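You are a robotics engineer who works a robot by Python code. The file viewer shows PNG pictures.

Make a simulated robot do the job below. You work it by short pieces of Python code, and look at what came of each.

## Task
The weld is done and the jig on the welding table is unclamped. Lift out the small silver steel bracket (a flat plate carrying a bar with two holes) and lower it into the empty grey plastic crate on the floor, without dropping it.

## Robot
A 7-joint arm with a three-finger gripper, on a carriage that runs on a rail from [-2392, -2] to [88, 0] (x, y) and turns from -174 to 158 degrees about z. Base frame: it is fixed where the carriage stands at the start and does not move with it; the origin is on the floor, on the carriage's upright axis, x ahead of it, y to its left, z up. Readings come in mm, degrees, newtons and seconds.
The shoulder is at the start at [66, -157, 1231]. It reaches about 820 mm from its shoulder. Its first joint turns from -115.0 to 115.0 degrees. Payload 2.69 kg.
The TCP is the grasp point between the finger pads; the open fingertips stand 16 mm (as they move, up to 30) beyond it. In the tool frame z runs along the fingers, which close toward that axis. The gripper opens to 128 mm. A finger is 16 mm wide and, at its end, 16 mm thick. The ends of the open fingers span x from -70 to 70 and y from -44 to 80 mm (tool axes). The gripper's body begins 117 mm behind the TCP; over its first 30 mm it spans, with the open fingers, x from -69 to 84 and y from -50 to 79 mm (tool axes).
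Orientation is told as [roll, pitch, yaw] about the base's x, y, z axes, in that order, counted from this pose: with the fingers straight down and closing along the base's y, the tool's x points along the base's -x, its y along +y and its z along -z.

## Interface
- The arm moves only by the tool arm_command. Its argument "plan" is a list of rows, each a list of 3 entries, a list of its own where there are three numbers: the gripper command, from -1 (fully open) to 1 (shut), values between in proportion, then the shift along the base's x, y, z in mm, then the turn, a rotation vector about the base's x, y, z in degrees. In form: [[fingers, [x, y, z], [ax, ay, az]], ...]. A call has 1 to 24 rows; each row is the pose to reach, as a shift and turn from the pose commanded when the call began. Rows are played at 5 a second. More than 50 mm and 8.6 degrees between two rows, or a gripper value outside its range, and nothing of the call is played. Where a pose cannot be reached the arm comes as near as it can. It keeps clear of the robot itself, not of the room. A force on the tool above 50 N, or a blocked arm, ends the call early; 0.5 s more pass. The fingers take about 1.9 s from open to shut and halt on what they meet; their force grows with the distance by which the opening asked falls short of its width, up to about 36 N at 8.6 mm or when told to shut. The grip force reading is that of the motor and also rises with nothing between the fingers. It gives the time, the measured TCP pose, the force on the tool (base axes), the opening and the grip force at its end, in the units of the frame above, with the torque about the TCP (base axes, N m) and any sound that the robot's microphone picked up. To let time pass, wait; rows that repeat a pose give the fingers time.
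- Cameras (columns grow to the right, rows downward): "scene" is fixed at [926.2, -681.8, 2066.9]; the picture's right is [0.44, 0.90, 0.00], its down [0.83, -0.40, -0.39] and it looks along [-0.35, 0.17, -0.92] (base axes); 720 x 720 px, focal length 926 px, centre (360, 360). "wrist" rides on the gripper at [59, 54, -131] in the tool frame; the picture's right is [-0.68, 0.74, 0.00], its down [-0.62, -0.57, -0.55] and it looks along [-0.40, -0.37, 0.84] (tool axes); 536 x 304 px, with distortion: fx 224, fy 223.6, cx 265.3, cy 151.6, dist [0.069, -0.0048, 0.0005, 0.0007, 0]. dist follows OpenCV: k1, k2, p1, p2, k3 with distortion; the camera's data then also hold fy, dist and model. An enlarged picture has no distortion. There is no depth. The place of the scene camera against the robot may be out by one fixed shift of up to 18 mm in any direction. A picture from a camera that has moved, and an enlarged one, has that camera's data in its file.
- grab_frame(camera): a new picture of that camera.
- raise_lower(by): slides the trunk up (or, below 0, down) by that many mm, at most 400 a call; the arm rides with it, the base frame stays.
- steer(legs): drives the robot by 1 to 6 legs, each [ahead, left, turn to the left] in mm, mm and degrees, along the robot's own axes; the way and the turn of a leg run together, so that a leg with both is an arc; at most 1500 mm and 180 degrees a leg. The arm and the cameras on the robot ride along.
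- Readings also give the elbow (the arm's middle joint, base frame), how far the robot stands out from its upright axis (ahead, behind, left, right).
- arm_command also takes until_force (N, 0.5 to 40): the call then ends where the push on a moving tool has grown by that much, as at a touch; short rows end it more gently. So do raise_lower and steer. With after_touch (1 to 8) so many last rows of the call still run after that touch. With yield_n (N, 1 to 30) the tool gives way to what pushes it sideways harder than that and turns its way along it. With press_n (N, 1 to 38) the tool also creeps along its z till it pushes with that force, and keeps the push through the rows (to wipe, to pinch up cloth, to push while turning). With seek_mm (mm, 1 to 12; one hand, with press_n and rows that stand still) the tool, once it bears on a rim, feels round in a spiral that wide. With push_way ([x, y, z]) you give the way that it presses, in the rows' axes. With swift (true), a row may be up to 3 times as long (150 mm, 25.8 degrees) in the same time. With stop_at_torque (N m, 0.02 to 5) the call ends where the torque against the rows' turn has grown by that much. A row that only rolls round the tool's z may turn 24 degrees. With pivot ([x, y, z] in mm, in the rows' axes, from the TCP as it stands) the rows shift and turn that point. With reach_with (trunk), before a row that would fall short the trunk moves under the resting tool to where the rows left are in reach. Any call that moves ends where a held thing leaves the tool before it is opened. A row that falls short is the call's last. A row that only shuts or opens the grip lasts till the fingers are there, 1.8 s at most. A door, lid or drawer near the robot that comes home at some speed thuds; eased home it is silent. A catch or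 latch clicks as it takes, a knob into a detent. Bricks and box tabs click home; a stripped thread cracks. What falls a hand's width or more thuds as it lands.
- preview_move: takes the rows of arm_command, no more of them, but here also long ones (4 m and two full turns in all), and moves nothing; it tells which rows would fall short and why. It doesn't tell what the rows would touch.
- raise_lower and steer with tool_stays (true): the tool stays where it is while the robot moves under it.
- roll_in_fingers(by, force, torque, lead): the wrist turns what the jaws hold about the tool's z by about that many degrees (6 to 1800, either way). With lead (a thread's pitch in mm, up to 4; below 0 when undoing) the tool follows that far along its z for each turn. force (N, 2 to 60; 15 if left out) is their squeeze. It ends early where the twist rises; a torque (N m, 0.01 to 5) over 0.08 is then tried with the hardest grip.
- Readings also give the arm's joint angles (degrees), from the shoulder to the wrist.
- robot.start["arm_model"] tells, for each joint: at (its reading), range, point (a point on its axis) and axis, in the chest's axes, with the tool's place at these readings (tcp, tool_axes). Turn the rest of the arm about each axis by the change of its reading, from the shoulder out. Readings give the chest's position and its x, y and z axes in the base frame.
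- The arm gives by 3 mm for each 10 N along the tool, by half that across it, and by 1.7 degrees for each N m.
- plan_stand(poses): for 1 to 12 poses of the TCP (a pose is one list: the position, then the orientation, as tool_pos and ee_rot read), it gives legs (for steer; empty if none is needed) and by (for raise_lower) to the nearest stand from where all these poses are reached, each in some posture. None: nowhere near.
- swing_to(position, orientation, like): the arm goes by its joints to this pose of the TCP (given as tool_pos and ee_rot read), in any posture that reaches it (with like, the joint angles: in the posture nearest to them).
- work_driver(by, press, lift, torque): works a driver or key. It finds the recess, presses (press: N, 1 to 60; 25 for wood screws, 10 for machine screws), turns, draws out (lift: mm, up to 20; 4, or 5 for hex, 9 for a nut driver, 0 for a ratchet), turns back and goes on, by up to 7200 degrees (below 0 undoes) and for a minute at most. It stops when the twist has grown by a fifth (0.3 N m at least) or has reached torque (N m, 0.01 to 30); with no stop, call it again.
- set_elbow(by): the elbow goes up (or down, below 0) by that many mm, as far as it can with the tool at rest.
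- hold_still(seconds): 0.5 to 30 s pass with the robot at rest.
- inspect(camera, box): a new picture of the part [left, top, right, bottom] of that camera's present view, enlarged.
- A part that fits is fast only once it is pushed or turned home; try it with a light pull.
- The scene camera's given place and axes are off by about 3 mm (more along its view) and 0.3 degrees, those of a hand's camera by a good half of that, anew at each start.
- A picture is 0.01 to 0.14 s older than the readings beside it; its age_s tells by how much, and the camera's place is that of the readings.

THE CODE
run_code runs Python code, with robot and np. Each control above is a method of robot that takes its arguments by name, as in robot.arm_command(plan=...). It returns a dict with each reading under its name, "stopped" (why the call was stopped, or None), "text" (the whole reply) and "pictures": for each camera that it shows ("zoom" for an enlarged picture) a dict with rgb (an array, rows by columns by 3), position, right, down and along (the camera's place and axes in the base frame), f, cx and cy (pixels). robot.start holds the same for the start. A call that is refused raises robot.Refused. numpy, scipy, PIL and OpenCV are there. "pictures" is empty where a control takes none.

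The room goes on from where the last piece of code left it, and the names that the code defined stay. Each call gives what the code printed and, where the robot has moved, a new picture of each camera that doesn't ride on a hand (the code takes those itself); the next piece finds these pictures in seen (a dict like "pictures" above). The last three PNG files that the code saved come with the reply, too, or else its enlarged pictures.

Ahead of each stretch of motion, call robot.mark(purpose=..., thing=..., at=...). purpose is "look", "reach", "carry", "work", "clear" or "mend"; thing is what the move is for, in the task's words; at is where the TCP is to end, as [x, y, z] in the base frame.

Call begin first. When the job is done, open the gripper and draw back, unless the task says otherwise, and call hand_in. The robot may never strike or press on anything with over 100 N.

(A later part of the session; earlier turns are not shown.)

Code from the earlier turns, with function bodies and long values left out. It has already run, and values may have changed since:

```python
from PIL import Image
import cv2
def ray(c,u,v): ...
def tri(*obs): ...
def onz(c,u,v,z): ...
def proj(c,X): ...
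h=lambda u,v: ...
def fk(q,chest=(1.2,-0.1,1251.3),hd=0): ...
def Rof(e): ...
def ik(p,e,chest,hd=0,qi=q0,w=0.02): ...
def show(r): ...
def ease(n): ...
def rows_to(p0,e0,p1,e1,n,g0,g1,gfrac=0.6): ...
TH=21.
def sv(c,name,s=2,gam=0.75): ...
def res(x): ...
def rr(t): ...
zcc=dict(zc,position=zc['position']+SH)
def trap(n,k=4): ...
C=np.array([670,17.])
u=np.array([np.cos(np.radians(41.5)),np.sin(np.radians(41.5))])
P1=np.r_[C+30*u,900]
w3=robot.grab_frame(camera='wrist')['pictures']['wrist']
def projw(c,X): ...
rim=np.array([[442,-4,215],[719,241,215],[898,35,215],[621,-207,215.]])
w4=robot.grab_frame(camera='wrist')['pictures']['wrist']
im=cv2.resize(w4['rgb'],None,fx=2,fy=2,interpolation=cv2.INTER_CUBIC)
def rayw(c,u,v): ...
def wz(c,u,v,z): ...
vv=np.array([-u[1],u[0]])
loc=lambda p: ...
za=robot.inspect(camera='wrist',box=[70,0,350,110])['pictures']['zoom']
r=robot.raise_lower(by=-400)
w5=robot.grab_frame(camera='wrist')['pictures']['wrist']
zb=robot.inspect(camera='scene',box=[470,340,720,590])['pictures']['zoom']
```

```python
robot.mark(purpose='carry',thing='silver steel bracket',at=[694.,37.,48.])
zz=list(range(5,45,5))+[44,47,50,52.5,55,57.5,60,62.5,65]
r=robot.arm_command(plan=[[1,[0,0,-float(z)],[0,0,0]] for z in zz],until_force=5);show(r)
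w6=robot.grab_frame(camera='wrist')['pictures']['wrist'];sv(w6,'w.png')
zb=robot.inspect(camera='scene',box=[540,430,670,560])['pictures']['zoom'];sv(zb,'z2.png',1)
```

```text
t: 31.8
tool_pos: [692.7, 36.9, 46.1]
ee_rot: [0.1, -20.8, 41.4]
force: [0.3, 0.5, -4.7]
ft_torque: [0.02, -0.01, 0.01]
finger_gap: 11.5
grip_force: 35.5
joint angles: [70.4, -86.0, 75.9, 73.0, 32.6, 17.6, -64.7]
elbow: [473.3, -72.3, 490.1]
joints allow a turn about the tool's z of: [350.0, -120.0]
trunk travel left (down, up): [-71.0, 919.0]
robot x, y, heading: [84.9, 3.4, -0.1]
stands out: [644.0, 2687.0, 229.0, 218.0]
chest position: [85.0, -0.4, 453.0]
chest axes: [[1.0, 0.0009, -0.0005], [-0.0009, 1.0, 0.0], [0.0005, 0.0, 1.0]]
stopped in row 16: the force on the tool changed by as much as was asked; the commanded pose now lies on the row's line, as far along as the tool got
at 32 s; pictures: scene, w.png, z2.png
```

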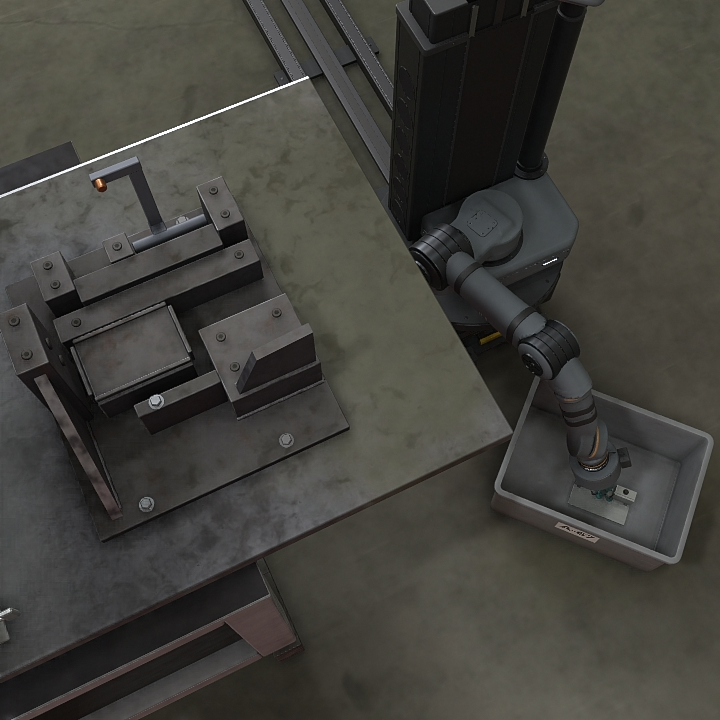

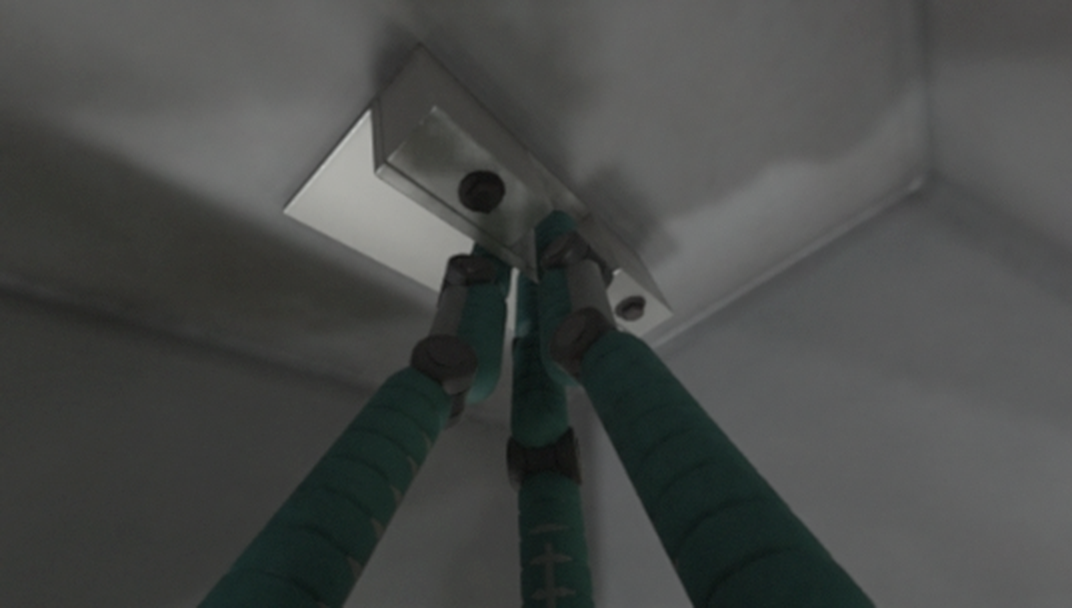

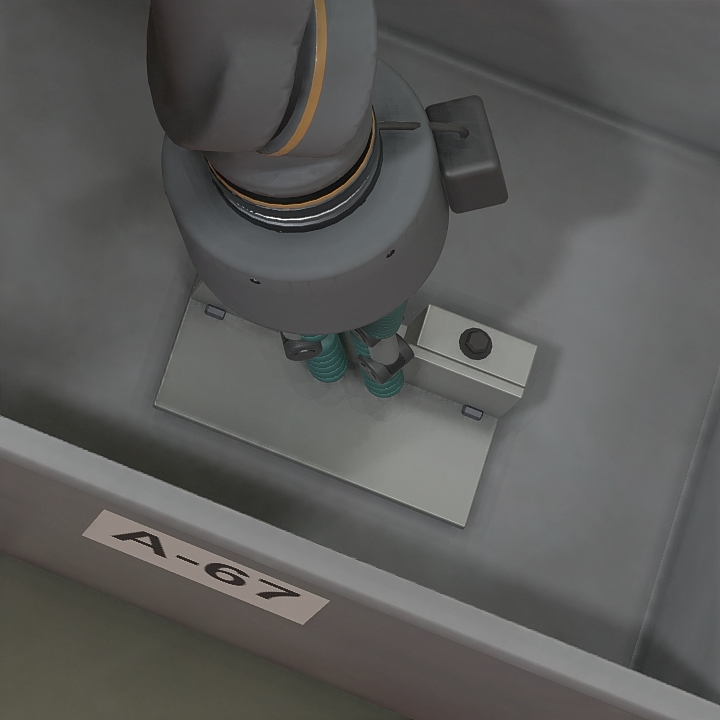

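```python
robot.mark(purpose='clear',thing='silver steel bracket',at=[660.,8.,320.])
r=robot.arm_command(plan=[[1,[0,0,-1.],[0,0,0]],[0.53,[0,0,-1.],[0,0,0]]]);show(r)
w7=robot.grab_frame(camera='wrist')['pictures']['wrist'];sv(w7,'w.png')
```

```text
t: 32.8
tool_pos: [693.2, 36.9, 45.8]
ee_rot: [0.1, -20.9, 41.4]
force: [0.3, 0.2, 2.0]
ft_torque: [0.0, -0.01, 0.01]
finger_gap: 29.5
grip_force: 0.0
joint angles: [70.3, -86.0, 76.0, 72.8, 32.6, 17.5, -64.7]
elbow: [472.4, -70.2, 489.1]
joints allow a turn about the tool's z of: [350.0, -120.0]
trunk travel left (down, up): [-71.0, 919.0]
robot x, y, heading: [84.9, 3.4, -0.1]
stands out: [647.0, 2687.0, 229.0, 219.0]
chest position: [84.8, -0.4, 453.1]
chest axes: [[1.0, 0.0009, 0.0002], [-0.0009, 1.0, 0.0], [-0.0002, 0.0, 1.0]]
at 33 s; pictures: scene, w.png
```

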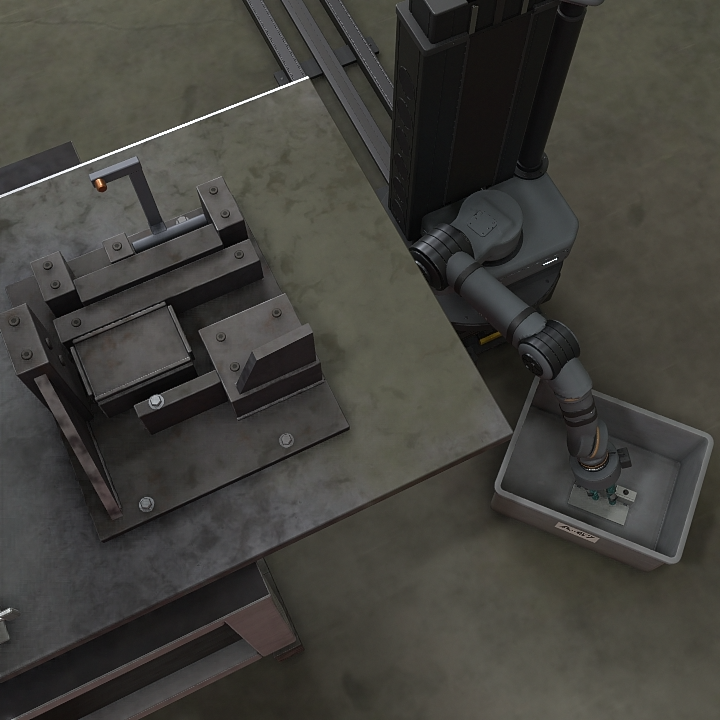

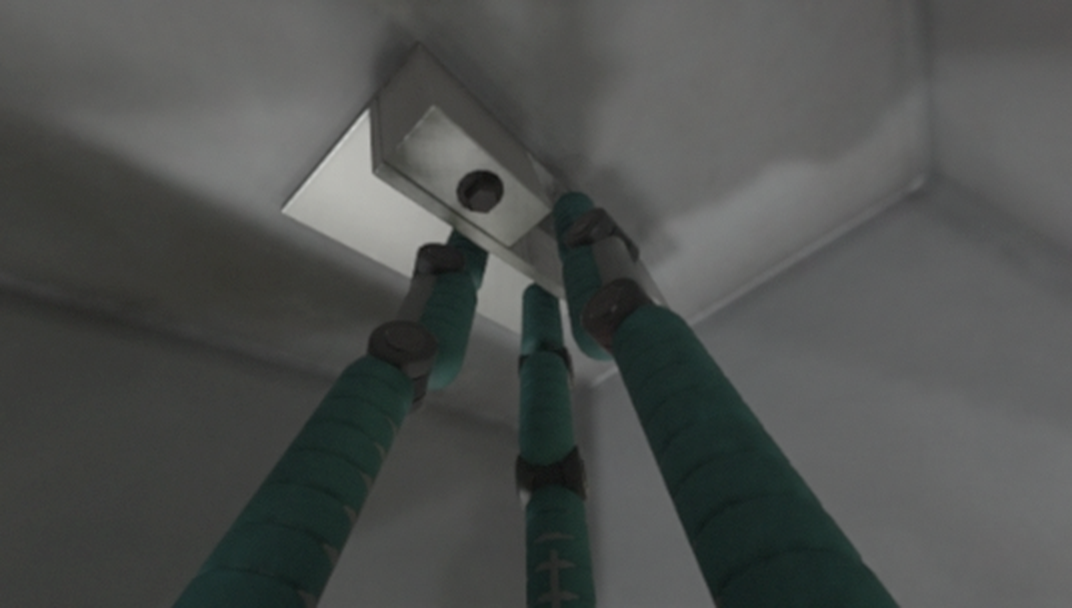

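```python
robot.mark(purpose='clear',thing='silver steel bracket',at=[670.,17.,326.])
zz=[6,18,38,65,100,138,176,212,242,264,276,280]
plan=[]
for z in zz:
    b=30*np.tanh(z*np.tan(np.radians(TH))/30)
    g=0.53 if z<60 else max(-1,0.53-1.53*(z-38)/(242-38))
    plan.append([float(g),[float(-b*u[0]),float(-b*u[1]),float(z)],[0,0,0]])
pv=robot.preview_move(plan=plan);show(pv)
if 'every row is in reach' in pv['text']:
    r=robot.arm_command(plan=plan);show(r)
    zb=robot.inspect(camera='scene',box=[470,340,720,590])['pictures']['zoom'];sv(zb,'z2.png',1)
    zj2=robot.inspect(camera='scene',box=[0,140,380,560])['pictures']['zoom'];sv(zj2,'z3.png',1,1.0)
    w8=robot.grab_frame(camera='wrist')['pictures']['wrist'];sv(w8,'w.png')
```

```text
every row is in reach
t: 35.4
tool_pos: [669.5, 17.5, 326.5]
ee_rot: [0.1, -21.0, 41.3]
force: [-0.1, -0.7, -0.8]
ft_torque: [-0.01, -0.01, -0.01]
finger_gap: 127.9
grip_force: 0.1
joint angles: [63.5, -77.1, 30.6, 92.3, 3.2, 45.8, -49.8]
elbow: [388.6, -99.3, 684.1]
joints allow a turn about the tool's z of: [230.0, -120.0]
trunk travel left (down, up): [-71.0, 919.0]
robot x, y, heading: [84.9, 3.4, -0.1]
stands out: [666.0, 2687.0, 229.0, 219.0]
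chest position: [84.9, -0.4, 453.1]
chest axes: [[1.0, 0.0009, 0.0], [-0.0009, 1.0, 0.0], [0.0, 0.0, 1.0]]
at 35 s; pictures: scene, z2.png, z3.png, w.png
```

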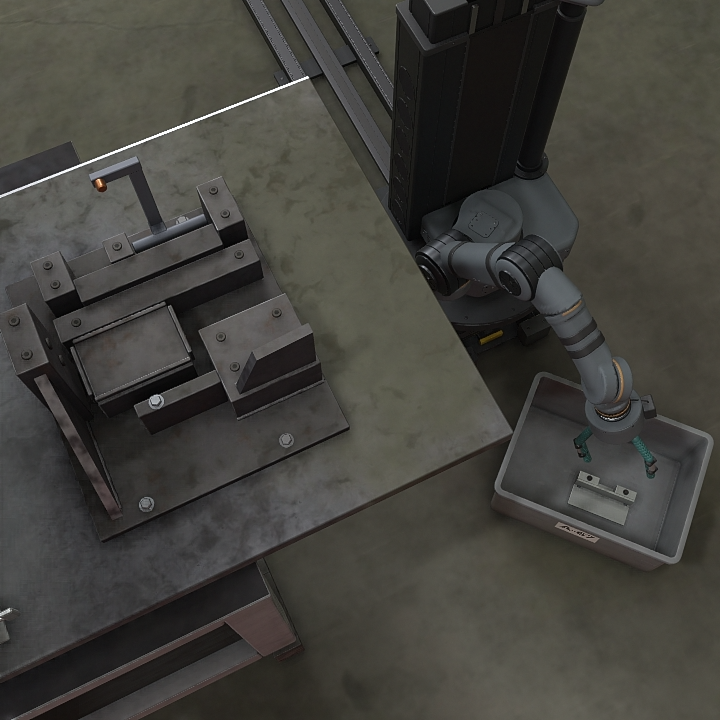

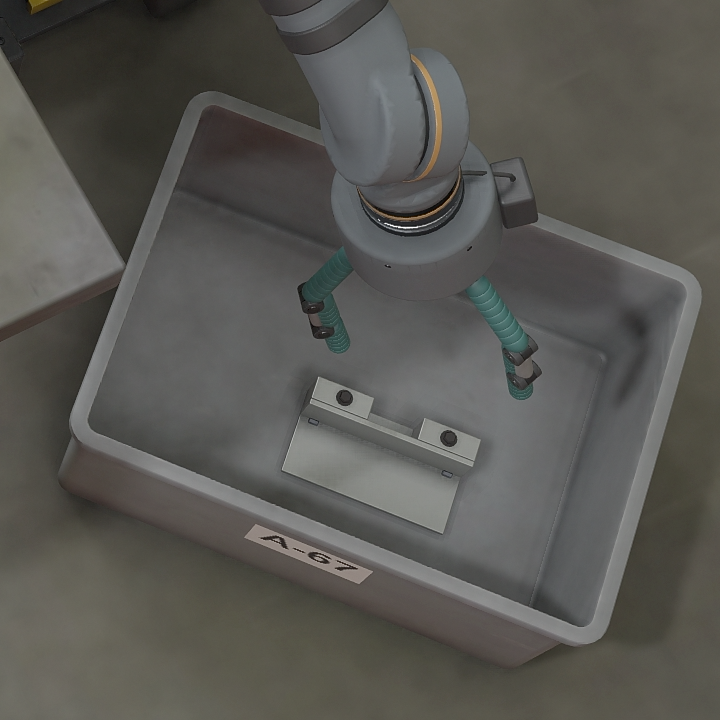

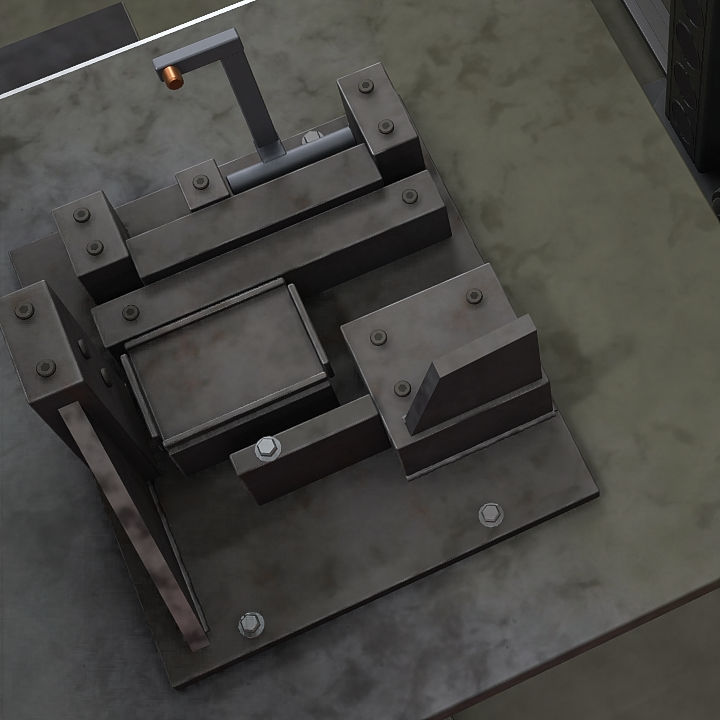

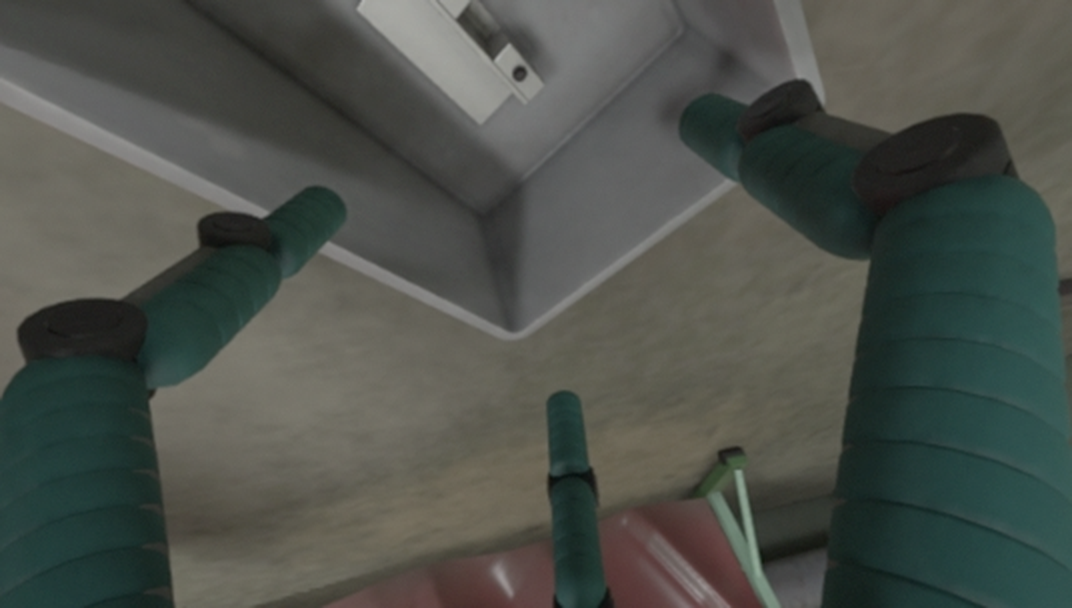

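Request:
hand_in()

```text
Handed in.
```

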